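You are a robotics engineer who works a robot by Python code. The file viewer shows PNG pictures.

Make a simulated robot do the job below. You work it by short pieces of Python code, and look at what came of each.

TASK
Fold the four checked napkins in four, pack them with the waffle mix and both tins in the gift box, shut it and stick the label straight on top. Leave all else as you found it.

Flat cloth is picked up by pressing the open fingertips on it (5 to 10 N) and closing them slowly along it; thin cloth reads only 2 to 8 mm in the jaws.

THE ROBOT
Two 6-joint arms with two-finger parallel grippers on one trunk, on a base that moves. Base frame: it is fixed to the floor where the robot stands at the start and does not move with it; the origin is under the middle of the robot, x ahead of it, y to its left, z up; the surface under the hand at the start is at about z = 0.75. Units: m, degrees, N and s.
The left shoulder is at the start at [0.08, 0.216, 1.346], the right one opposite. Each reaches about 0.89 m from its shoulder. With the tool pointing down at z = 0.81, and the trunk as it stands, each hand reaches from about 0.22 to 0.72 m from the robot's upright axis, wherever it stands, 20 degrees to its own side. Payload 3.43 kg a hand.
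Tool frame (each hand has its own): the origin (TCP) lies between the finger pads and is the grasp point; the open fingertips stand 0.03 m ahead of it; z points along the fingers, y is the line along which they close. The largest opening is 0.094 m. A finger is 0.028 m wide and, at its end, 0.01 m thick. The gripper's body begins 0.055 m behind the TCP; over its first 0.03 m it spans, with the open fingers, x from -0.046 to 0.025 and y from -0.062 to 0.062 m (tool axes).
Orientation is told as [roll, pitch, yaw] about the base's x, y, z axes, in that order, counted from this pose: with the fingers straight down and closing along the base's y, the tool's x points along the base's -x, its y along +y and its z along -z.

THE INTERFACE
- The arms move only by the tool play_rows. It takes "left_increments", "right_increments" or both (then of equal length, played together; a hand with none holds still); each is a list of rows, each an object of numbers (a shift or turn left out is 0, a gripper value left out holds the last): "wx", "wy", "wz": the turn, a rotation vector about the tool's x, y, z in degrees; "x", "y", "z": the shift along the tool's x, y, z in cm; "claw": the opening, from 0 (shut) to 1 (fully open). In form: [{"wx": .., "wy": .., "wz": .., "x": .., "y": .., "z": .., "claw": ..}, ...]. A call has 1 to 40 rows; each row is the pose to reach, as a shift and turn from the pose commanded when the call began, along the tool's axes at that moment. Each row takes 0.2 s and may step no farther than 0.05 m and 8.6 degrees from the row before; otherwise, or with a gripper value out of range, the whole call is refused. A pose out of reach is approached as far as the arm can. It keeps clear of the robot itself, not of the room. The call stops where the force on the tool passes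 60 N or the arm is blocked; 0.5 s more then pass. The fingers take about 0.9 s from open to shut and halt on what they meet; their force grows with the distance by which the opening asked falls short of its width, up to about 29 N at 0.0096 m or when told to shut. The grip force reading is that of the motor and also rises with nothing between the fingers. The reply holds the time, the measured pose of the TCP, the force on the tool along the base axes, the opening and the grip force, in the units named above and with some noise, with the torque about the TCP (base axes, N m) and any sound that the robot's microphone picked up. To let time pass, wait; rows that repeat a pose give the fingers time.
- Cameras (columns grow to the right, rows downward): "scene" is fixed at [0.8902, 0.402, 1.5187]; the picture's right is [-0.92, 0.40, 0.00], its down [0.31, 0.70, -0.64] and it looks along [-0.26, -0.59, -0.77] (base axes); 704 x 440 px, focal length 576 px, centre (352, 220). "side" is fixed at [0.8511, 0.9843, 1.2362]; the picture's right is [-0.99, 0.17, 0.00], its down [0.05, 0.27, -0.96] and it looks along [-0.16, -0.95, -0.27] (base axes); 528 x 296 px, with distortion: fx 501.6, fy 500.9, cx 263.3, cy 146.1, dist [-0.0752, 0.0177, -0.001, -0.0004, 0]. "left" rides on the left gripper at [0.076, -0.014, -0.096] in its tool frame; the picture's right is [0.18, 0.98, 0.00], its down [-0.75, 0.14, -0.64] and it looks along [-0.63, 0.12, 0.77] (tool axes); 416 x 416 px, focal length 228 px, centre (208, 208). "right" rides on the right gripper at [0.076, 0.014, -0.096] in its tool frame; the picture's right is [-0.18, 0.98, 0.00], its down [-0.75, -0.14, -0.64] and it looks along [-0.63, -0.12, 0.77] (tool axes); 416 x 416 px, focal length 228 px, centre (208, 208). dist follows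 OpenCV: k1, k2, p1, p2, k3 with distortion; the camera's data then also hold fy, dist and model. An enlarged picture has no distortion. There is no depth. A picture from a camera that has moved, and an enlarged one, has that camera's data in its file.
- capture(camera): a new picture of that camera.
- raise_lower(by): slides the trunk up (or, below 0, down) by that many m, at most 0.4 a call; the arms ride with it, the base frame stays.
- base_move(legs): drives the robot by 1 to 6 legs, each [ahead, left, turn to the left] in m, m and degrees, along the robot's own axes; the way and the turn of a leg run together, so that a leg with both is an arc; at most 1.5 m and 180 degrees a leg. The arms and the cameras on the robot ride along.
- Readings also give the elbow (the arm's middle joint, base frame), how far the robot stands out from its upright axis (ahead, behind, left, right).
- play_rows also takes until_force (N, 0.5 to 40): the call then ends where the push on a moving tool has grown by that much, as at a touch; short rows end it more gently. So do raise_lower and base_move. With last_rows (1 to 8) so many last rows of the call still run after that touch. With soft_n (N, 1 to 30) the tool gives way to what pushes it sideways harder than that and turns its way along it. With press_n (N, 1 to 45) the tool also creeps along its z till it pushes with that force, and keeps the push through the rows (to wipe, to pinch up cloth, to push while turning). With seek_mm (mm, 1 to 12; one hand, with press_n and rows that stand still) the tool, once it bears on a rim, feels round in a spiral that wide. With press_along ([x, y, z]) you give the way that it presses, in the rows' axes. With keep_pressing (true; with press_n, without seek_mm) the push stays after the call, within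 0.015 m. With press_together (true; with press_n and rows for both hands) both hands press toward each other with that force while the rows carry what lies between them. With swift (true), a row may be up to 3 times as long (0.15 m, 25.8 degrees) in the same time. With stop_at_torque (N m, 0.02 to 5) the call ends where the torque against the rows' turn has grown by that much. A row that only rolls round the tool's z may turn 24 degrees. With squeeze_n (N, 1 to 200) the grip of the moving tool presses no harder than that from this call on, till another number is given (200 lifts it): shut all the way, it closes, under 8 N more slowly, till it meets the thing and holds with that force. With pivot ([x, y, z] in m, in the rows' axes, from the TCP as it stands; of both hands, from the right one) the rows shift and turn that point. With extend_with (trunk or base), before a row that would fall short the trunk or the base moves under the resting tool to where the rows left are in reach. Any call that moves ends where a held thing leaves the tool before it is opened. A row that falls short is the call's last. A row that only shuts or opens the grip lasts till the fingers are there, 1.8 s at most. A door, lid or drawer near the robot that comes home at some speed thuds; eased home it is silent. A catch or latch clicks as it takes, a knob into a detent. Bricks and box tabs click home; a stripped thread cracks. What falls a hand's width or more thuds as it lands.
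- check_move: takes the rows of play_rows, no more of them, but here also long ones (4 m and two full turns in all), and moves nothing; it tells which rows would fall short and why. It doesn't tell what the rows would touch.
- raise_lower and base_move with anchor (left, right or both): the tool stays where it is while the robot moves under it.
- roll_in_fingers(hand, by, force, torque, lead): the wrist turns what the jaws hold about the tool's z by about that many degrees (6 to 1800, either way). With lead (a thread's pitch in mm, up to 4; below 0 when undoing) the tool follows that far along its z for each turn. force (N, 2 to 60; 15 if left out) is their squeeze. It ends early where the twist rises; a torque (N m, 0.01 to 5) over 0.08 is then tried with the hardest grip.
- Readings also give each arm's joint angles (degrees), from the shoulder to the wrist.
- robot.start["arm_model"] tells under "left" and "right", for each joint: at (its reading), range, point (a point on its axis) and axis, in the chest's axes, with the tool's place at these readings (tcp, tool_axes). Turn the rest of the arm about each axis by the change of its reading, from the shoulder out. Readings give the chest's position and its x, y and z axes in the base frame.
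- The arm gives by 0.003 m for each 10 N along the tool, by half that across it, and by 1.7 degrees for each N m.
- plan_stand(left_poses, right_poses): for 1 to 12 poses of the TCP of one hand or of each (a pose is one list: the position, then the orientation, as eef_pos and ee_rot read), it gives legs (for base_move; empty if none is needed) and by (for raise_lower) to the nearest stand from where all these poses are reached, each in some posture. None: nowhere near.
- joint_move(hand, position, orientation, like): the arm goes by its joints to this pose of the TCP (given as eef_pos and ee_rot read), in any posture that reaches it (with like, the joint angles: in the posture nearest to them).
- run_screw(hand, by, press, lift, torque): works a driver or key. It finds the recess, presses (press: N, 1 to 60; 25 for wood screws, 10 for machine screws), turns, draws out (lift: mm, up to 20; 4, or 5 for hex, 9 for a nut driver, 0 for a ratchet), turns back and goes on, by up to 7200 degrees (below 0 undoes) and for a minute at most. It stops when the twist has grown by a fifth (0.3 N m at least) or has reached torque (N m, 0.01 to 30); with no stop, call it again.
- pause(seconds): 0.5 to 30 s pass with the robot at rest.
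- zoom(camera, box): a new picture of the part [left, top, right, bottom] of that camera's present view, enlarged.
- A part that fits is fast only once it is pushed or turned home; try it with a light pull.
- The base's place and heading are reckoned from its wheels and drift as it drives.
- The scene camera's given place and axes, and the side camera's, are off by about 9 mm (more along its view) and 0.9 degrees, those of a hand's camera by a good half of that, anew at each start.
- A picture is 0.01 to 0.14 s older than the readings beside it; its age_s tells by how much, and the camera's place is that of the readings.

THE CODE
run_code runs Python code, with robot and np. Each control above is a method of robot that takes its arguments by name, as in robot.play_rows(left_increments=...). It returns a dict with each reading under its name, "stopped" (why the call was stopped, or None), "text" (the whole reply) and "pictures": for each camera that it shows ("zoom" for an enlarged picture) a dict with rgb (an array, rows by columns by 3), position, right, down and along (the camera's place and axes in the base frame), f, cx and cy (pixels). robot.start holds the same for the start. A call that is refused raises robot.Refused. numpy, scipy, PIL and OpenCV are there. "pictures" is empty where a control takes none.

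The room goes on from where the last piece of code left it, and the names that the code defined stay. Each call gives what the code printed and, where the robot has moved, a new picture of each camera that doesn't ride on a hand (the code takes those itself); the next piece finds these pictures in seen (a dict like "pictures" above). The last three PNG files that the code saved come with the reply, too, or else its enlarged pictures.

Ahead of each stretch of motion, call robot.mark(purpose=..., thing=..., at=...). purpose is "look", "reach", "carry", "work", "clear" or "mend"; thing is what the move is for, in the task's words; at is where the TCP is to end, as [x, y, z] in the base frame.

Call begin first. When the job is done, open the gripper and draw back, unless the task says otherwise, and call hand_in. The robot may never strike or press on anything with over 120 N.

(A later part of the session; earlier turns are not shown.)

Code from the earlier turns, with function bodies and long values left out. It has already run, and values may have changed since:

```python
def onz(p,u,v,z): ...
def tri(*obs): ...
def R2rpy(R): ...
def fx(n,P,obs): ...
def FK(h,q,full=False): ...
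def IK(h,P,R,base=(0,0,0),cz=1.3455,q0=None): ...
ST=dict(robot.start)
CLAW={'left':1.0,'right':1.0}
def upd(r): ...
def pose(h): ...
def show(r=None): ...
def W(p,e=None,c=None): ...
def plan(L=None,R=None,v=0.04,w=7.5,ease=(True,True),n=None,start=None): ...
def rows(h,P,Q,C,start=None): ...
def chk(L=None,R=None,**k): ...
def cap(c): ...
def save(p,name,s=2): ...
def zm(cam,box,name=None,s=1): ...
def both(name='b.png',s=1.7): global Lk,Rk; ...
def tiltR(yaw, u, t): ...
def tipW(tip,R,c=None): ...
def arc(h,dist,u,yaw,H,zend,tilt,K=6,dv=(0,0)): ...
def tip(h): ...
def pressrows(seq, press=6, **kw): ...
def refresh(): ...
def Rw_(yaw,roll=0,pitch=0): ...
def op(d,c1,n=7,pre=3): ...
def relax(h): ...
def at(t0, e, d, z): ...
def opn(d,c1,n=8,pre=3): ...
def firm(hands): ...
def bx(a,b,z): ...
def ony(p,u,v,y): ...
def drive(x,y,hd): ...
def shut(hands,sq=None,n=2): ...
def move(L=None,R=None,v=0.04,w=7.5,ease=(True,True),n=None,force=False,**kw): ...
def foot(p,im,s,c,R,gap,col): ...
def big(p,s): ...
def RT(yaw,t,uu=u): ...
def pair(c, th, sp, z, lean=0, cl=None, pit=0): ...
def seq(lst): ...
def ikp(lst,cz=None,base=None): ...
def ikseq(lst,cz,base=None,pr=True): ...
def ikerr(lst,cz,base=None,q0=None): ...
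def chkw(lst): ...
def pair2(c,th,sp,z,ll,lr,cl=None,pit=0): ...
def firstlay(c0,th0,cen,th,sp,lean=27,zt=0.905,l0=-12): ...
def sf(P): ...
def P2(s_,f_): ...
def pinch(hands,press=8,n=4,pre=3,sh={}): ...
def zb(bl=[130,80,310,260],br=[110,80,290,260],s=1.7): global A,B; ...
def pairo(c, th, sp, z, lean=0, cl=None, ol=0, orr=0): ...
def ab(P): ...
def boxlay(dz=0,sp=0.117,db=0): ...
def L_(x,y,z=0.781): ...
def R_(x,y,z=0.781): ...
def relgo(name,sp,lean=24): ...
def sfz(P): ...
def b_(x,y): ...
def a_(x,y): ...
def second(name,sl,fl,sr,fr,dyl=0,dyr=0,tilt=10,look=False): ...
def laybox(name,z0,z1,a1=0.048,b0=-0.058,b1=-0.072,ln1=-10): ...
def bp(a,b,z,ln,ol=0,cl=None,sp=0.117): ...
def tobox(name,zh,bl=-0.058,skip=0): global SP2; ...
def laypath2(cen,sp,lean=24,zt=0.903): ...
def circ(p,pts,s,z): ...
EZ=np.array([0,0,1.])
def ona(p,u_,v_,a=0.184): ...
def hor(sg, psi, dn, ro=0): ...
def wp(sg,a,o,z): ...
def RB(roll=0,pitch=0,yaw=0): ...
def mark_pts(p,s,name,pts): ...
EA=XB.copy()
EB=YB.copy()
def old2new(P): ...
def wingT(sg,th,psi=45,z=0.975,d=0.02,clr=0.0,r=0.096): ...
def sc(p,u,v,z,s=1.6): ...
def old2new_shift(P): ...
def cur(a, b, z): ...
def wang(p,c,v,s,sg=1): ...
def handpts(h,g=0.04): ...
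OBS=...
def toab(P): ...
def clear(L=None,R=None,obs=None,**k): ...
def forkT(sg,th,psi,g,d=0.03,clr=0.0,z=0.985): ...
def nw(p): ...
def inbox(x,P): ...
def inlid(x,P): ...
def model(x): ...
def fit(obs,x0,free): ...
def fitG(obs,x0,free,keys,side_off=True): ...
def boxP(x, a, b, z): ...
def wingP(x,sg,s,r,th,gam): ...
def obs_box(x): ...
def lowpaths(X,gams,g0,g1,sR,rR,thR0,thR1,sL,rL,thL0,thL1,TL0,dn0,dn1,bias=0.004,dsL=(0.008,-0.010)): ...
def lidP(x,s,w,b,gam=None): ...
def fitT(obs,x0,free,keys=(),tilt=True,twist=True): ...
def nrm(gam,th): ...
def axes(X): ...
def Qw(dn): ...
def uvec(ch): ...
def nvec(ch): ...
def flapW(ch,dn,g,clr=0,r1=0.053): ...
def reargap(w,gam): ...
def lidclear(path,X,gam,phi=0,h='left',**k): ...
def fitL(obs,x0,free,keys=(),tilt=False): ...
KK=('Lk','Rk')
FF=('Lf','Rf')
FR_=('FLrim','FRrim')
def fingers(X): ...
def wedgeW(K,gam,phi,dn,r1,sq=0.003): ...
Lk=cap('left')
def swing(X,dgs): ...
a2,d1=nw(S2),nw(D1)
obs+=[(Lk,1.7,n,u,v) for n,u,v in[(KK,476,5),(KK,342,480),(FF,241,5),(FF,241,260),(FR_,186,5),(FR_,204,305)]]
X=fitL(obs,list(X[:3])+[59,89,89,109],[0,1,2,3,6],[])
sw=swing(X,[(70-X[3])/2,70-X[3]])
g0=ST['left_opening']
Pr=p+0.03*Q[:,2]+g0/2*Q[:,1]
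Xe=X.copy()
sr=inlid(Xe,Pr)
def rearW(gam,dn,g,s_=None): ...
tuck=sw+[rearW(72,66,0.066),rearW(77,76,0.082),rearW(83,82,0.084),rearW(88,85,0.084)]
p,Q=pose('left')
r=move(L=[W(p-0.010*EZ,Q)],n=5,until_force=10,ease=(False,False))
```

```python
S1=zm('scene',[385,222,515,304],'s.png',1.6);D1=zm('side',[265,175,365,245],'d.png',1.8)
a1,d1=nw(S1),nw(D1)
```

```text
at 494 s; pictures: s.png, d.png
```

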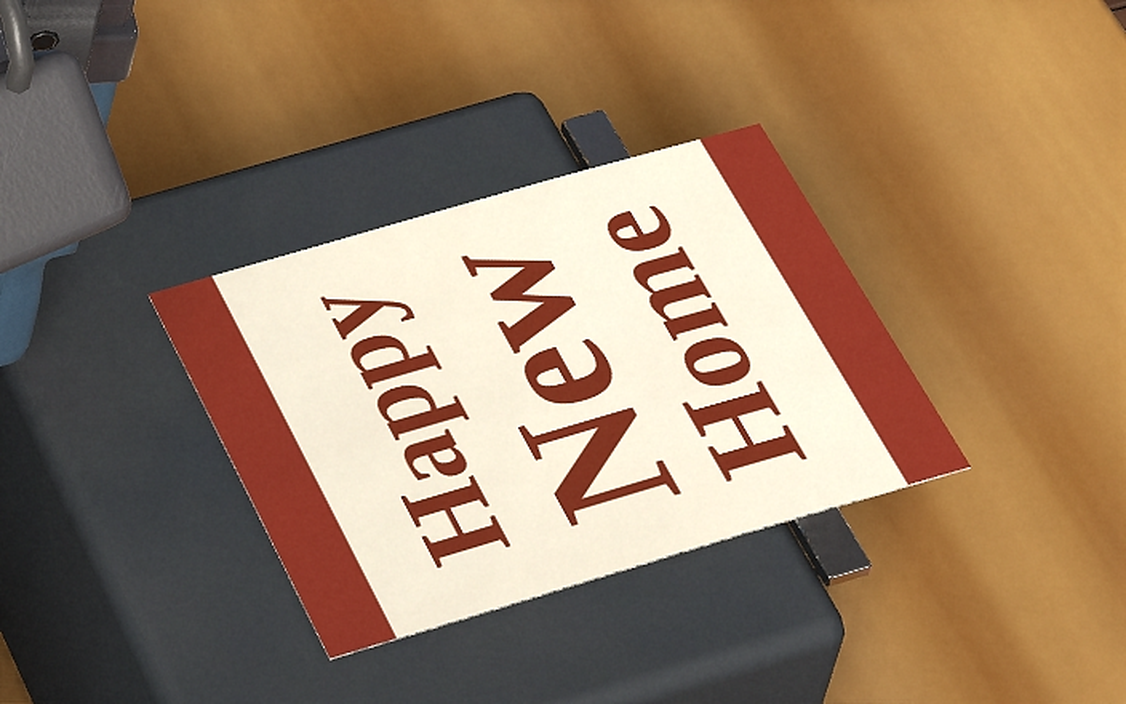

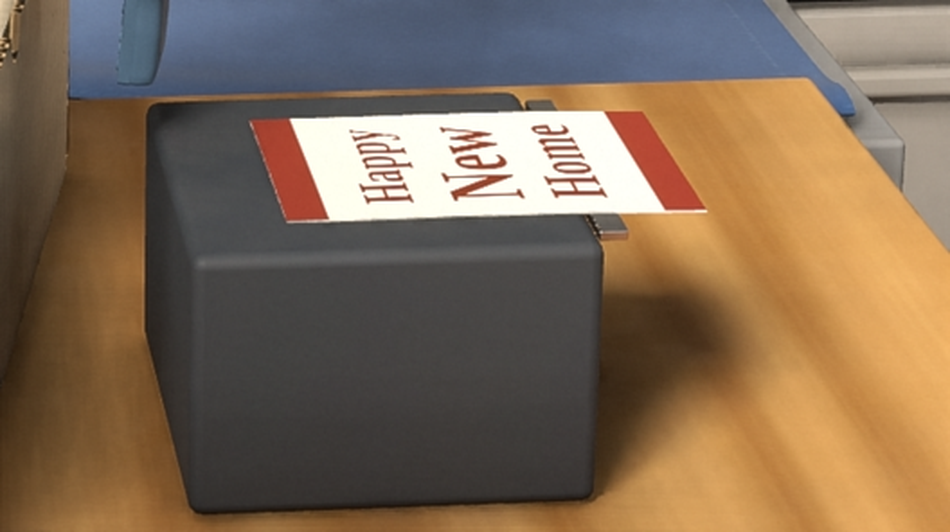

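```python
LC={}
for nm,(u,v),(u2,v2) in(('NL',(971,468),(707,211)),('NR',(760,124),(641,112)),('FL',(330,659),(287,222)),('FR',(149,295),(250,122)),('bar L front',(871,567),(627,231))):
    P,e=tri((a1,u/1.6,v/1.6),(d1,u2/1.8,v2/1.8));LC[nm]=onz(a1,u/1.6,v/1.6,0.8545);print(nm,ab(P),e,ab(LC[nm]))
LN=(LC['NL']+LC['NR'])/2;LF=(LC['FL']+LC['FR'])/2;la=(LF-LN)/np.linalg.norm(LF-LN);print('len',np.linalg.norm(LF-LN),'yaw in frame',np.degrees(np.arctan2(la@EB,la@EA)))
ly=np.degrees(np.arctan2(la@EB,la@EA))
pick=tipW(LN+0.017*la,hor(1,-ly,9,0),0.25);pre=tipW(LN-0.025*la+0.007*EZ,hor(1,-ly,9,0),0.25);pull=tipW(LN-0.03*la+0.06*EZ,hor(1,-ly,9,0),0)
place=tipW(boxP(X,0.056,-0.151,0.903),Qw(18),0);rp=tipW(boxP(X,0.135,-0.151,0.888),hor(-1,25,55,90),0)
for base,cz in(([0.125,-0.041,-4.7],1.3855),([0.02,-0.033,-4.7],1.3855),([0.0,-0.03,-4.7],1.30),([-0.02,-0.03,-4.7],1.25),([0.0,0.0,-10],1.25)):
    print(base,cz);q={h:ST[h+'_joint angles'] for h in('left','right')}
    for nm,h,w in(('mid','left',tipW(LN+0.08*EZ,hor(1,0,45,0))),('pre','left',pre),('pick','left',pick),('pull','left',pull),('place','left',place),('rp','right',rp)):
        q[h],e=IK(h,w[0],w[1],base,cz,q[h]);print('  ',nm,q[h].round(0).tolist(),e)
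def p6(w): return [float(x) for x in list(w[0])+list(R2rpy(w[1]))]
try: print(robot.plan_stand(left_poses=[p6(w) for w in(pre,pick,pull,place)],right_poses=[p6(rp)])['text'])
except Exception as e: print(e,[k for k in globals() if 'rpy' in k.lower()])
```

```text
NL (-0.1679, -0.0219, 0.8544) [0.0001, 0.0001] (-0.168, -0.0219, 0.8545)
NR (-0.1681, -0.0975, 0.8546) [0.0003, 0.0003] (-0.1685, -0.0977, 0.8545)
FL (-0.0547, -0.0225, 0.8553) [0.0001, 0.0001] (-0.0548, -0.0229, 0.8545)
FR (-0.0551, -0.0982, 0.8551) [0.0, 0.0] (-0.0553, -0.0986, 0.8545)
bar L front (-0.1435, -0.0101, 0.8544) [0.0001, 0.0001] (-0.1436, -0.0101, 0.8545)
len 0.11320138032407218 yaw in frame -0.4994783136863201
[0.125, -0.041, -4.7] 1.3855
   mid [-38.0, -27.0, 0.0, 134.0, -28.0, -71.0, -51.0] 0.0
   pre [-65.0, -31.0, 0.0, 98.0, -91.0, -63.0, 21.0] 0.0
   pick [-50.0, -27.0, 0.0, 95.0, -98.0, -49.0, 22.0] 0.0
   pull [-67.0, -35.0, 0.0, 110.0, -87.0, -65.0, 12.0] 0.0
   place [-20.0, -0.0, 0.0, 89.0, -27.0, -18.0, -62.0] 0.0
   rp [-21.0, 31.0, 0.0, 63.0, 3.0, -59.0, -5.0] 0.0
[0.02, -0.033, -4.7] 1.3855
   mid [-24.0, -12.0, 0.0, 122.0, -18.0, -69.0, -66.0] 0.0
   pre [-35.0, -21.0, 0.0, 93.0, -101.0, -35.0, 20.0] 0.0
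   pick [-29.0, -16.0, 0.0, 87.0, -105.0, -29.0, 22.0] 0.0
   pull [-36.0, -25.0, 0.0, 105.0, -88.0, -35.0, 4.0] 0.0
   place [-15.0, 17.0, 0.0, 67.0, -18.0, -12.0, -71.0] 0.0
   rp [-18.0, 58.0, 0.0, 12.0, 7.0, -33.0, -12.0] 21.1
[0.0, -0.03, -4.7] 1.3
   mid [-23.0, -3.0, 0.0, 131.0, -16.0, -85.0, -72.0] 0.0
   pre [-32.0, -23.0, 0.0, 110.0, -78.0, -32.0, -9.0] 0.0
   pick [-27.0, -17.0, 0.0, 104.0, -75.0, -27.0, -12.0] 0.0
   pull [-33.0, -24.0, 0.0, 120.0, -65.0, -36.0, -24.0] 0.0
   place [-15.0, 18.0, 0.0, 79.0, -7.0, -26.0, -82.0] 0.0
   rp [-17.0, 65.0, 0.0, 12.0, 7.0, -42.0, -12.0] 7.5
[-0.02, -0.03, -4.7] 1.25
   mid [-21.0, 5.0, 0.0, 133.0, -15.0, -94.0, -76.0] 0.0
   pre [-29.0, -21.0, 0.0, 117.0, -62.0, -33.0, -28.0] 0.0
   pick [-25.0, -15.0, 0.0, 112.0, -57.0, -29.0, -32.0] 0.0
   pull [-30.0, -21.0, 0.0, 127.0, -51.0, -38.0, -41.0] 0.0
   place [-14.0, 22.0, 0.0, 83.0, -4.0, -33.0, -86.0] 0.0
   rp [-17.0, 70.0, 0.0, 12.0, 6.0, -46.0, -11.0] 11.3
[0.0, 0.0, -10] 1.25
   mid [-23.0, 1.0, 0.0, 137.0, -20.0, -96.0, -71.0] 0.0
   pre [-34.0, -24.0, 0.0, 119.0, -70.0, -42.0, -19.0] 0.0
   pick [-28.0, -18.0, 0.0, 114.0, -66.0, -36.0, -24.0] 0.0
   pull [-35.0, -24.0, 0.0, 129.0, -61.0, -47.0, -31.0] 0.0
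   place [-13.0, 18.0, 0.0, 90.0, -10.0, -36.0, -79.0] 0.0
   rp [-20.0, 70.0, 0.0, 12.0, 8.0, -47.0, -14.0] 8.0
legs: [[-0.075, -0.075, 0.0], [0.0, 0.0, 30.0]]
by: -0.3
at 494 s; pictures: scene, side
```

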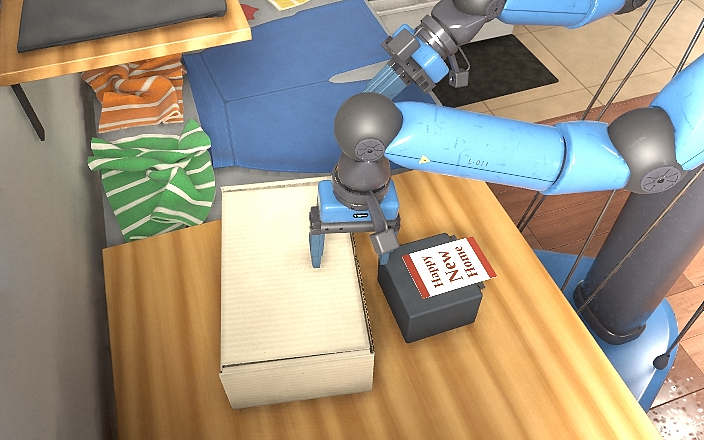

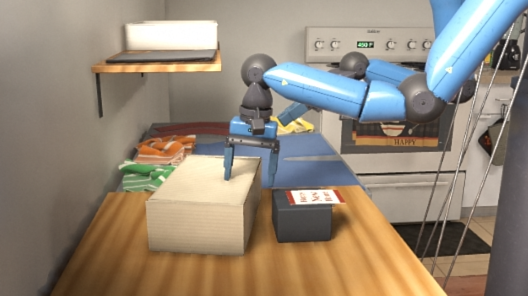

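```python
hx=np.array([np.cos(np.radians(-4.7)),np.sin(np.radians(-4.7)),0]);hy=np.array([-hx[1],hx[0],0])
mid=tipW(LN-0.0*la+0.08*EZ,hor(1,3,45,0),0.4)
def sh(w,d): return W(w[0]+d,w[1],w[2])
for d,s_,dz in((0,0,0),(0.05,0,0),(0.08,0,0),(0.08,0,0.1),(0.11,0,0.1),(0.14,0,0.1),(0.05,-0.05,0.1),(0.08,-0.05,0.1),(0.05,0.06,0.1)):
    o=hx*d+hy*s_+EZ*dz
    up=W(pose('left')[0]+0.04*EZ+o*0.3,pose('left')[1])
    t=chkw([[w,None] for w in [up]+[sh(w,o) for w in(mid,pre,pick,pull,place)]]);t2=chkw([[None,sh(w,o)] for w in(tipW(boxP(X,0.1,-0.22,0.96),hor(-1,25,50,90)),rp)])
    print(d,s_,dz,'|',t[:170],'|',t2[:100])
```

```text
0 0 0 | left hand would fall short: row 3, 5 (row 3: the arm would meet the robot's body; short by 0.011 m and 4.0 degrees; another posture of the arm reaches the last pose; with | every row is in reach
0.05 0 0 | every row is in reach | every row is in reach
0.08 0 0 | every row is in reach | every row is in reach
0.08 0 0.1 | every row is in reach | every row is in reach
0.11 0 0.1 | every row is in reach | every row is in reach
0.14 0 0.1 | every row is in reach | right hand would fall short: row 2 (row 2: the arm is stretched; short by 0.017 m and 1.0 degrees; t
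0.05 -0.05 0.1 | every row is in reach | every row is in reach
0.08 -0.05 0.1 | every row is in reach | every row is in reach
0.05 0.06 0.1 | every row is in reach | right hand would fall short: row 2 (row 2: the arm would meet the other arm; short by 0.063 m and 3.
at 494 s; pictures: scene, side
```

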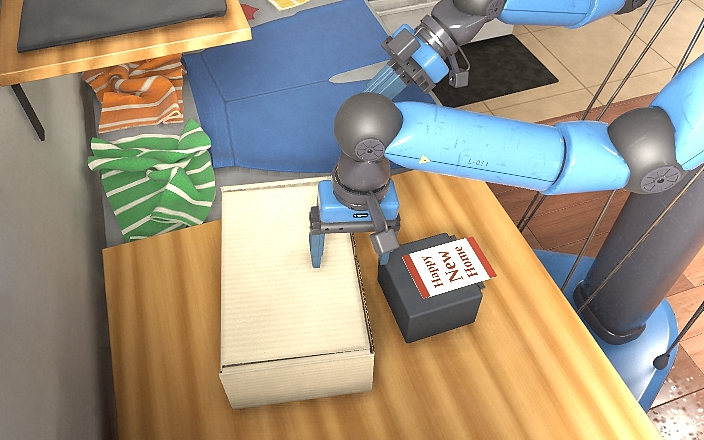

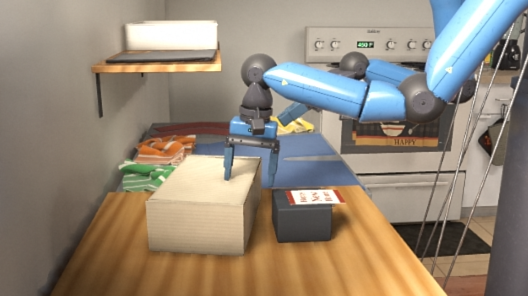

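```python
p,Q=pose('left')
w_end=tipW(LN+0.058*la+0.092*EZ,hor(1,-ly,11,0),0.30)
path=[W(p+0.03*EZ,Q,0.8),tipW(bx(-0.06,-0.085,0.96),hor(1,6,48,0),0.5),w_end]
clear(L=path,R=[W(None)]*3,obs={'disp':OBS['disp'],'box':((0.0,0.22),(-0.29,0.04),(0.78,0.886))},v=[0.015,0.04,0.04]);chk(L=path,v=[0.015,0.04,0.04])
robot.mark(purpose='reach',thing='label on the dispenser',at=[float(x) for x in pick[0]])
r=move(L=path,v=[0.015,0.04,0.04])
S2=zm('scene',[190,160,430,415],'s2.png',1.6)
D1=zm('side',[140,140,290,260],'d.png',2.0);both('b.png')
```

```text
14 rows {'l:disp': (0.023, 0), 'l:box': (0.002, 0), 'hands': 0.097}
14 rows: every row is in reach
t 498.2 stopped: None base [0.125, -0.041, -4.7] chest 1.3855
  left [0.549, 0.0288, 0.9534] [78.4, 0.0, -95.1] F [-3.2, -3.5, 1.0] open 0.0298 gf 0.2
  right [0.5755, -0.2299, 0.9767] [0.2, -55.0, 3.0] F [0.4, 2.1, 0.8] open 0.0048 gf 0.1
  > left joints allow a turn about the tool's z of: [160.0, -180.0]
at 498 s; pictures: scene, side, s2.png, d.png, b.png
```

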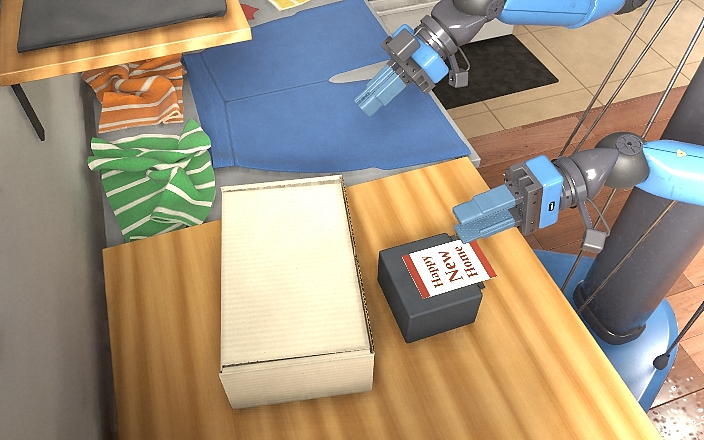

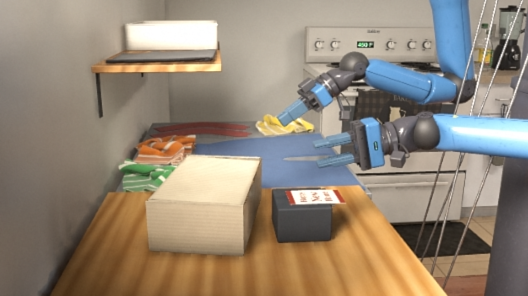

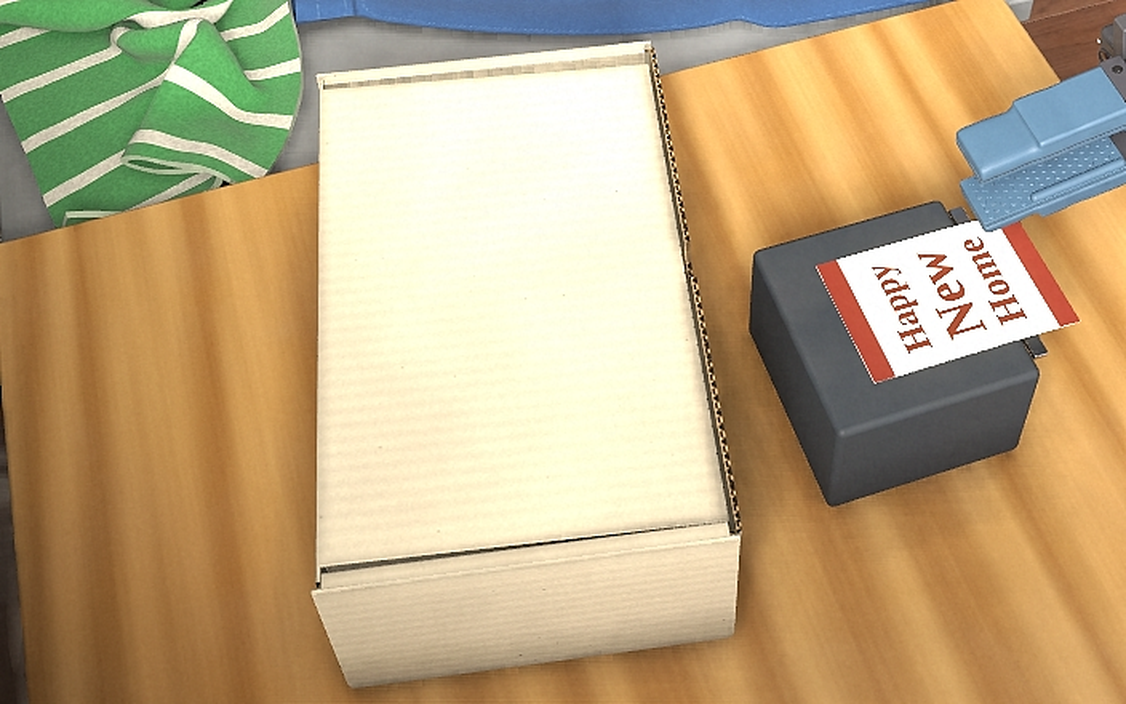

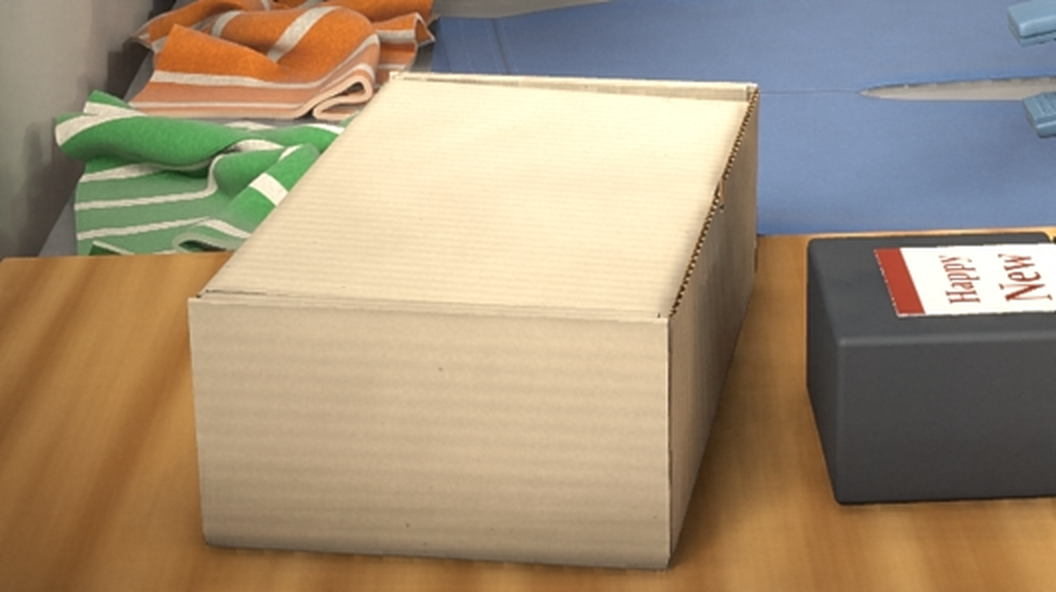

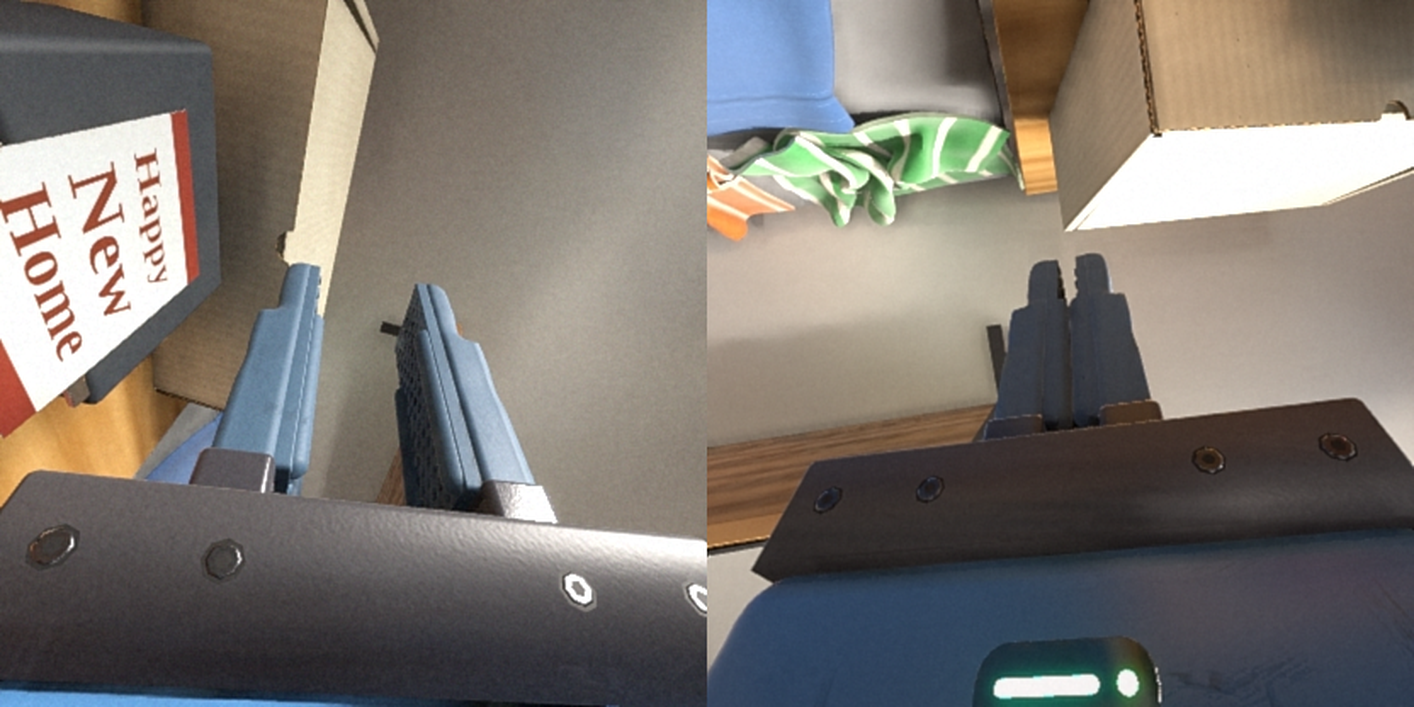

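```python
print('before',[ab(onz(Lk,u/1.7,v/1.7,0.855)) for u,v in((187,111),(199,275),(3,436))])
Sbef=nw(zm('scene',[430,170,540,250]));Dbef=nw(zm('side',[300,120,380,180]));tbef=tip('left');Qbef=pose('left')[1]
robot.mark(purpose='reach',thing='label on the dispenser',at=[float(x) for x in pose('left')[0]-0.09*hx])
r=upd(robot.base_move(legs=[[-0.09,0,0]]));show(r)
A=zm('left',[0,40,260,300],'l.png',2.2)
Saft=nw(zm('scene',[440,130,600,300],'s.png',1.5));Daft=nw(zm('side',[300,120,420,215],'d.png',1.8))
```

```text
before [(-0.0504, -0.0258, 0.855), (-0.0515, -0.1024, 0.855), (-0.1668, -0.0993, 0.855)]
t 499.9 stopped: None base [0.0346, -0.0322, -4.5] chest 1.3855
  left [0.4561, 0.036, 0.9539] [78.5, 0.0, -95.1] F [-4.9, -2.7, 1.1] open 0.0298 gf 0.2
  right [0.4824, -0.2228, 0.9773] [0.2, -55.0, 3.0] F [0.8, 0.6, 2.2] open 0.0048 gf 0.2
at 500 s; pictures: scene, side, l.png, s.png, d.png
```

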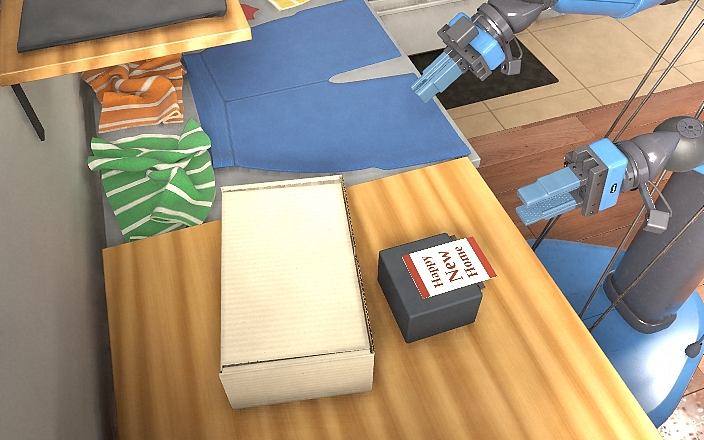

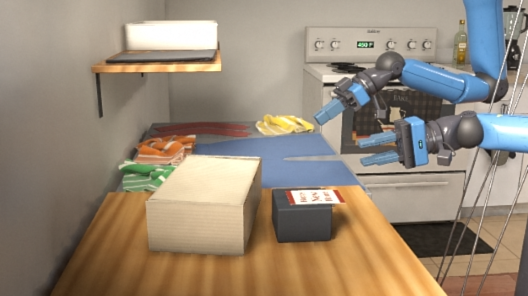

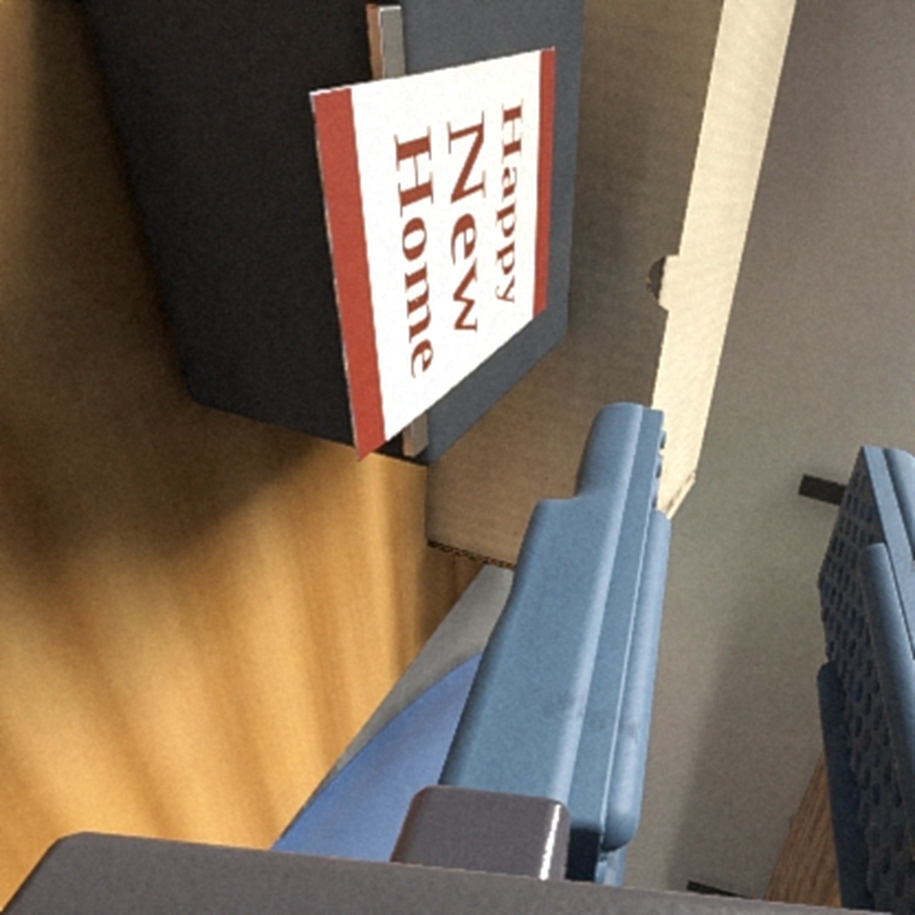

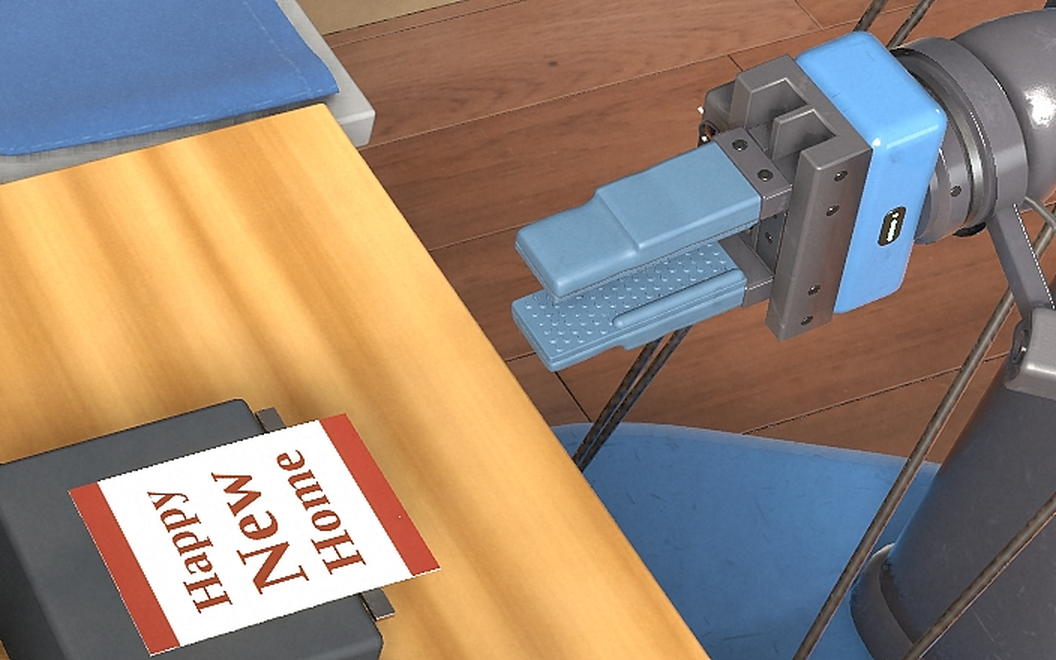

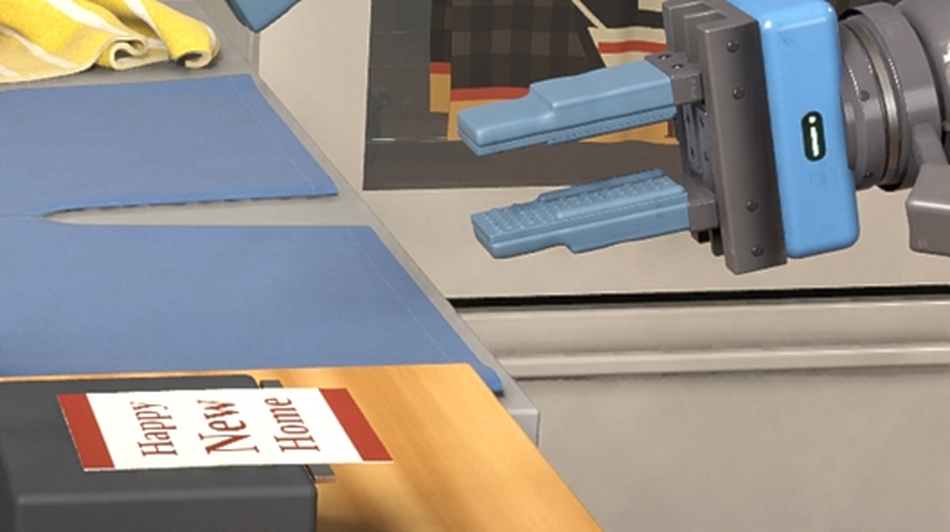

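```python
LH={n:onz(A,u/2.2,v/2.2,0.8548) for n,u,v in(('NL',310,92),('NR',359,460),('FL',553,47),('FR',546,309))}
for n in LH: print(n,ab(LH[n]),'fixed cams',ab(LC[n]))
print('bar',ab(onz(A,379/2.2,8/2.2,0.8545)))
p,Q=pose('left');g=ST['left_opening'];t=tip('left')
for nm,sx,(u,v),(u2,v2) in(('left corner',1,(549,360),(492,243)),('right corner',-1,(513,305),(472,213))):
    P,e=tri((Saft,u/1.5,v/1.5),(Daft,u2/1.8,v2/1.8));print(nm,ab(P),e,'told',ab(t-(g/2+0.001)*Q[:,1]+sx*0.014*Q[:,0]))
```

```text
NL (-0.1677, -0.0242, 0.8548) fixed cams (-0.168, -0.0219, 0.8545)
NR (-0.1677, -0.0996, 0.8548) fixed cams (-0.1685, -0.0977, 0.8545)
FL (-0.0542, -0.0251, 0.8548) fixed cams (-0.0548, -0.0229, 0.8545)
FR (-0.0527, -0.1023, 0.8548) fixed cams (-0.0553, -0.0986, 0.8545)
bar (-0.1428, -0.0129, 0.8545)
left corner (-0.207, -0.0458, 0.929) [0.0001, 0.0001] told (-0.207, -0.0455, 0.9323)
right corner (-0.2058, -0.0692, 0.9332) [0.0004, 0.0004] told (-0.2073, -0.0735, 0.9323)
at 500 s; pictures: none, as the robot has not moved
```

```python
LN=bx(-0.1677,-0.0617,0.8546);ly=-0.6;la=np.cos(np.radians(ly))*EA+np.sin(np.radians(ly))*EB;lb=np.cross(EZ,la)
Qp=hor(1,-ly,4,0);pick=tipW(LN+0.018*la-0.0006*EZ,Qp,0.16)
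robot.mark(purpose='reach',thing='label on the dispenser',at=[float(x) for x in pick[0]])
r=upd(robot.raise_lower(by=-0.08));show(r)
path=[tipW(LN-0.012*la+0.001*EZ,Qp,0.22),pick]
clear(L=path,R=[W(None)]*2,obs={'disp':((-0.143,-0.03),(-0.128,0.002),(0.78,0.855)),'table':OBS['table']},v=0.012)
r=move(L=path,v=[0.014,0.012])
print(ab(tip('left')))
A=zm('left',[120,70,300,250],'l.png',2);D1=zm('side',[290,170,390,226],'d.png',1.8);S1=zm('scene',[420,215,560,300],'s.png',1.4)
```

```text
t 501.5 stopped: None base [0.0322, -0.0344, -4.8] chest 1.3055
  left [0.4576, 0.0361, 0.8738] [78.4, 0.0, -95.1] F [-4.8, -2.6, 1.5] open 0.0298 gf 0.1
  right [0.484, -0.2227, 0.897] [0.2, -55.0, 3.0] F [0.6, 1.1, 2.4] open 0.0048 gf 0.0
7 rows {'l:disp': (0.007, 6), 'l:table': (0.018, 6), 'hands': 0.128}
t 503.6 stopped: None base [0.0322, -0.0344, -4.8] chest 1.3055
  left [0.5086, 0.029, 0.8554] [86.1, 0.0, -95.0] F [-4.6, -2.7, 0.6] open 0.0146 gf 0.0
  right [0.484, -0.2227, 0.8965] [0.2, -55.0, 3.0] F [0.6, 1.1, 2.4] open 0.0048 gf 0.0
  > left joints allow a turn about the tool's z of: [180.0, -160.0]
(-0.1505, -0.0623, 0.8534)
at 504 s; pictures: scene, side, l.png, d.png, s.png
```

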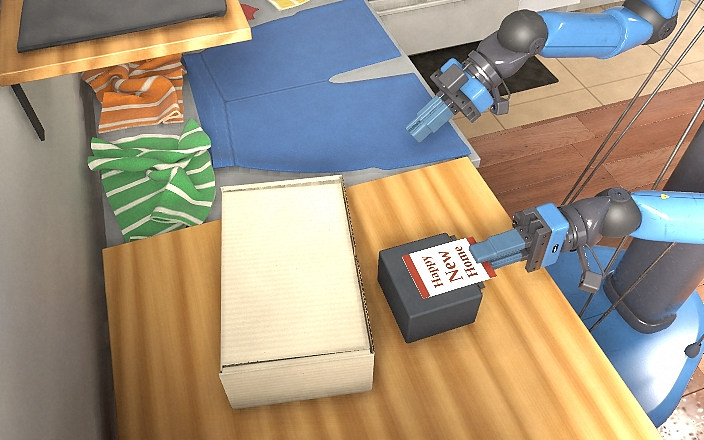

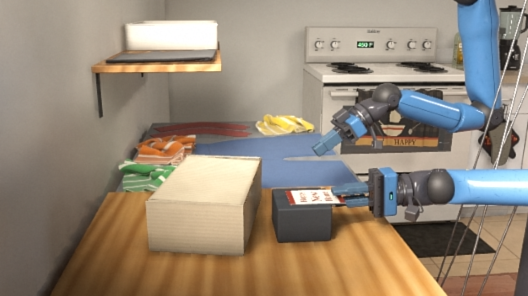

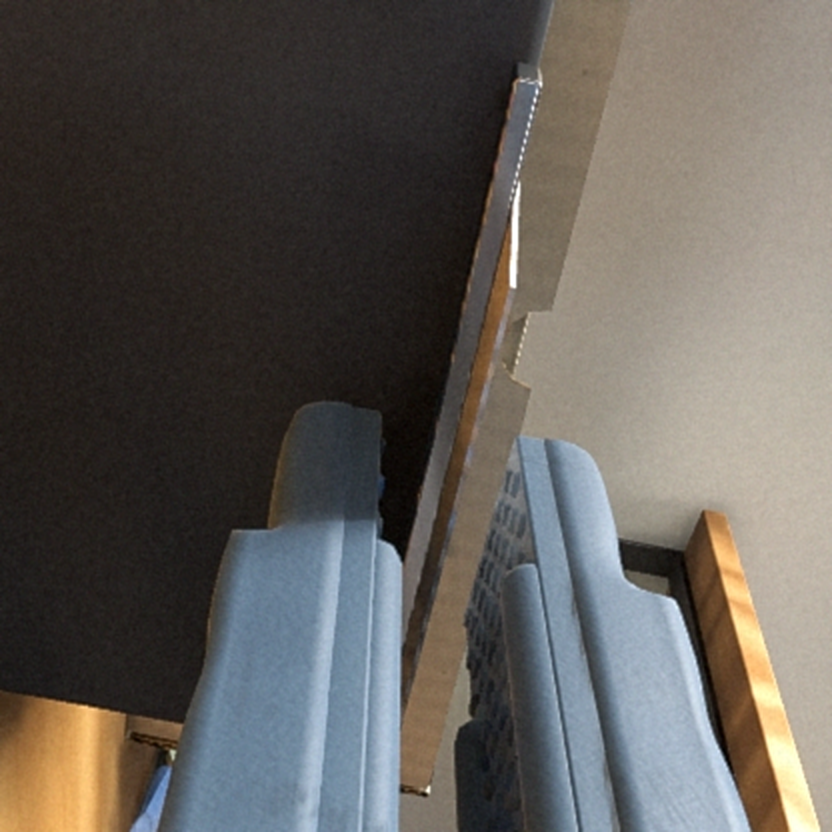

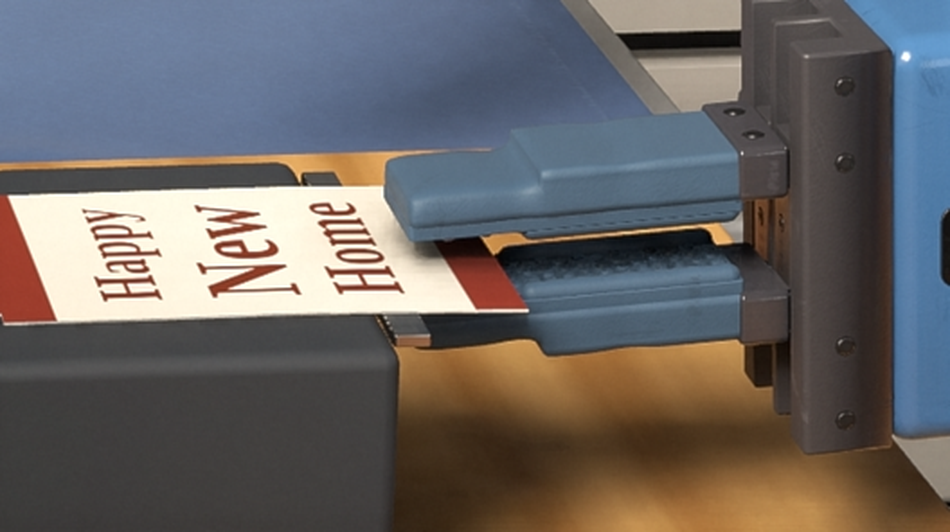

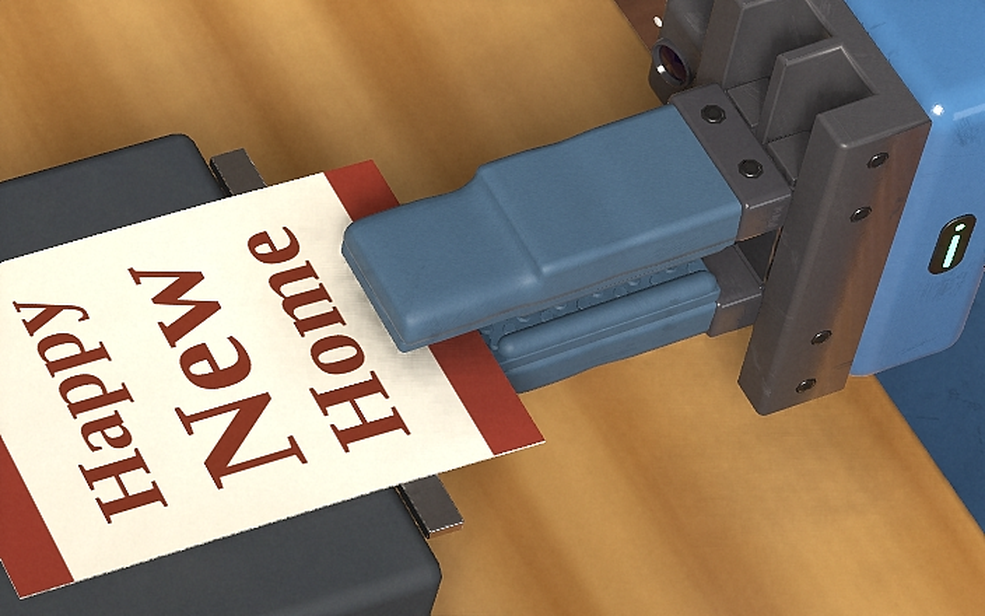

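```python
robot.mark(purpose='work',thing='label: take it off the dispenser',at=[float(x) for x in pick[0]-0.02*la+0.015*EZ])
r=shut(['left'],24,n=1)
F0=np.array(ST['left_force']);print(F0)
Sg=nw(zm('scene',[385,215,525,305]))
p,Q=pose('left')
r=move(L=[W(p-0.018*la+0.014*EZ,Q)],n=5,until_force=10)
print(ab(tip('left')))
A=zm('left',[60,20,320,280],'l.png',2);D1=zm('side',[265,160,385,240],'d.png',1.8);S1=zm('scene',[375,205,560,330],'s.png',1.5)
```

```text
shut [('left', 0.0005, 29.2)] 504.6
[-4.3 -1.5  6.8]
t 506.0 stopped: None base [0.0322, -0.0344, -4.8] chest 1.3055
  left [0.4909, 0.0309, 0.8693] [86.0, -0.1, -95.0] F [-4.0, -3.3, 2.0] open 0.0002 gf 28.7
  right [0.4838, -0.2227, 0.8966] [0.2, -55.0, 3.0] F [0.7, 1.3, 1.5] open 0.0048 gf 0.1
  > left joints allow a turn about the tool's z of: [180.0, -160.0]
(-0.1683, -0.0618, 0.8672)
at 506 s; pictures: scene, side, l.png, d.png, s.png
```

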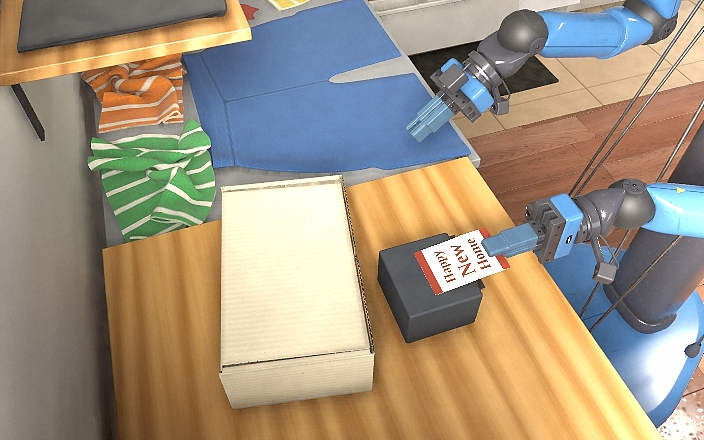

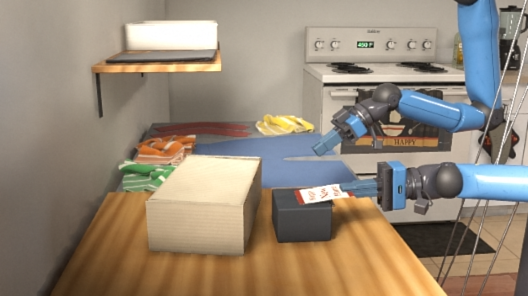

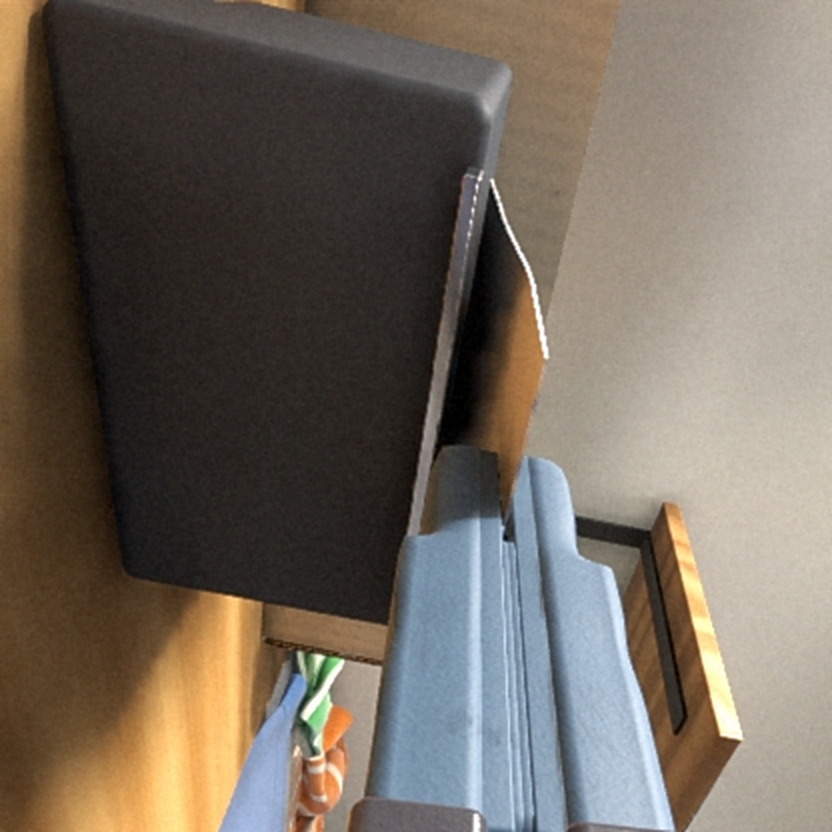

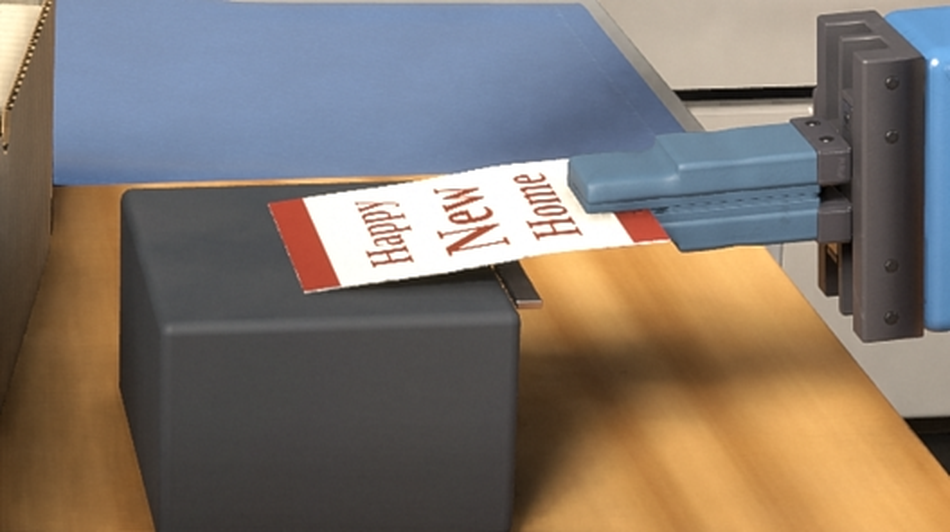

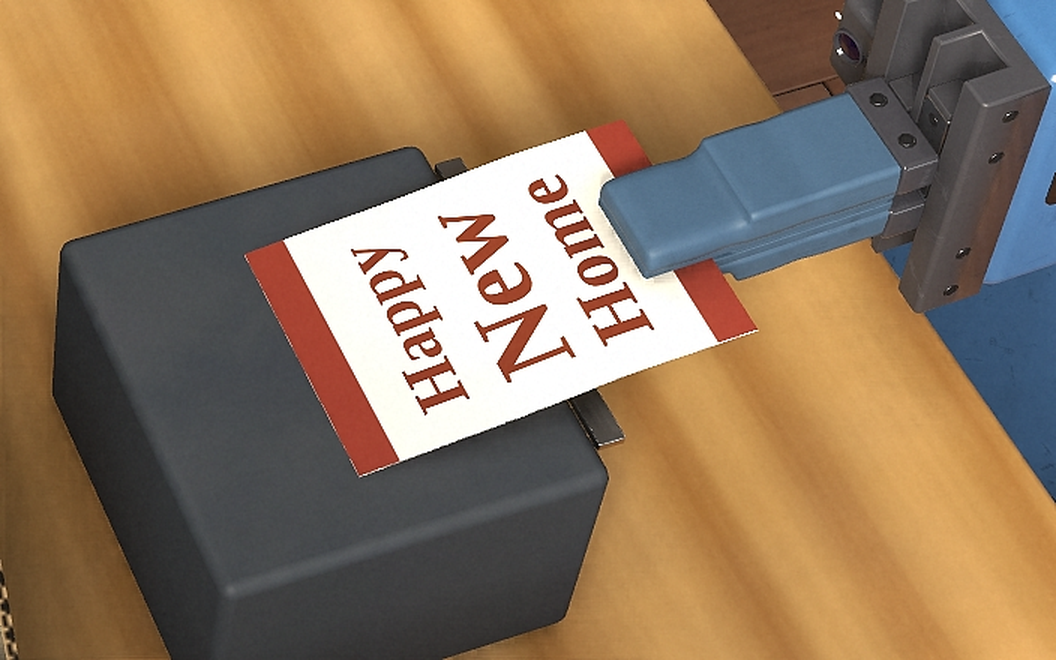

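```python
X[3]=91.7;ea,eb=axes(X)
p,Q=pose('left')
w1=tipW(bx(-0.165,-0.063,0.905),hor(1,2,5,0));w2=tipW(bx(-0.105,-0.075,0.950),hor(1,8,9,0))
robot.mark(purpose='carry',thing='label',at=[float(x) for x in boxP(X,0.03,-0.151,0.91)])
r=move(L=[w1,w2],v=0.022)
print(ab(tip('left')))
A=zm('left',[60,20,320,280],'l.png',2);D1=zm('side',[235,120,385,220],'d.png',1.8);S1=zm('scene',[330,170,560,320],'s.png',1.6)
```

```text
t 508.0 stopped: None base [0.0322, -0.0344, -4.8] chest 1.3055
  left [0.5541, 0.016, 0.9553] [81.2, 0.2, -102.9] F [-6.5, -2.5, 0.2] open 0.0002 gf 29.1
  right [0.4839, -0.2227, 0.8965] [0.2, -55.0, 3.0] F [0.6, 1.5, 1.5] open 0.0048 gf 0.1
  > left joints allow a turn about the tool's z of: [110.0, -230.0]
(-0.1047, -0.0757, 0.9507)
at 508 s; pictures: scene, side, l.png, d.png, s.png
```

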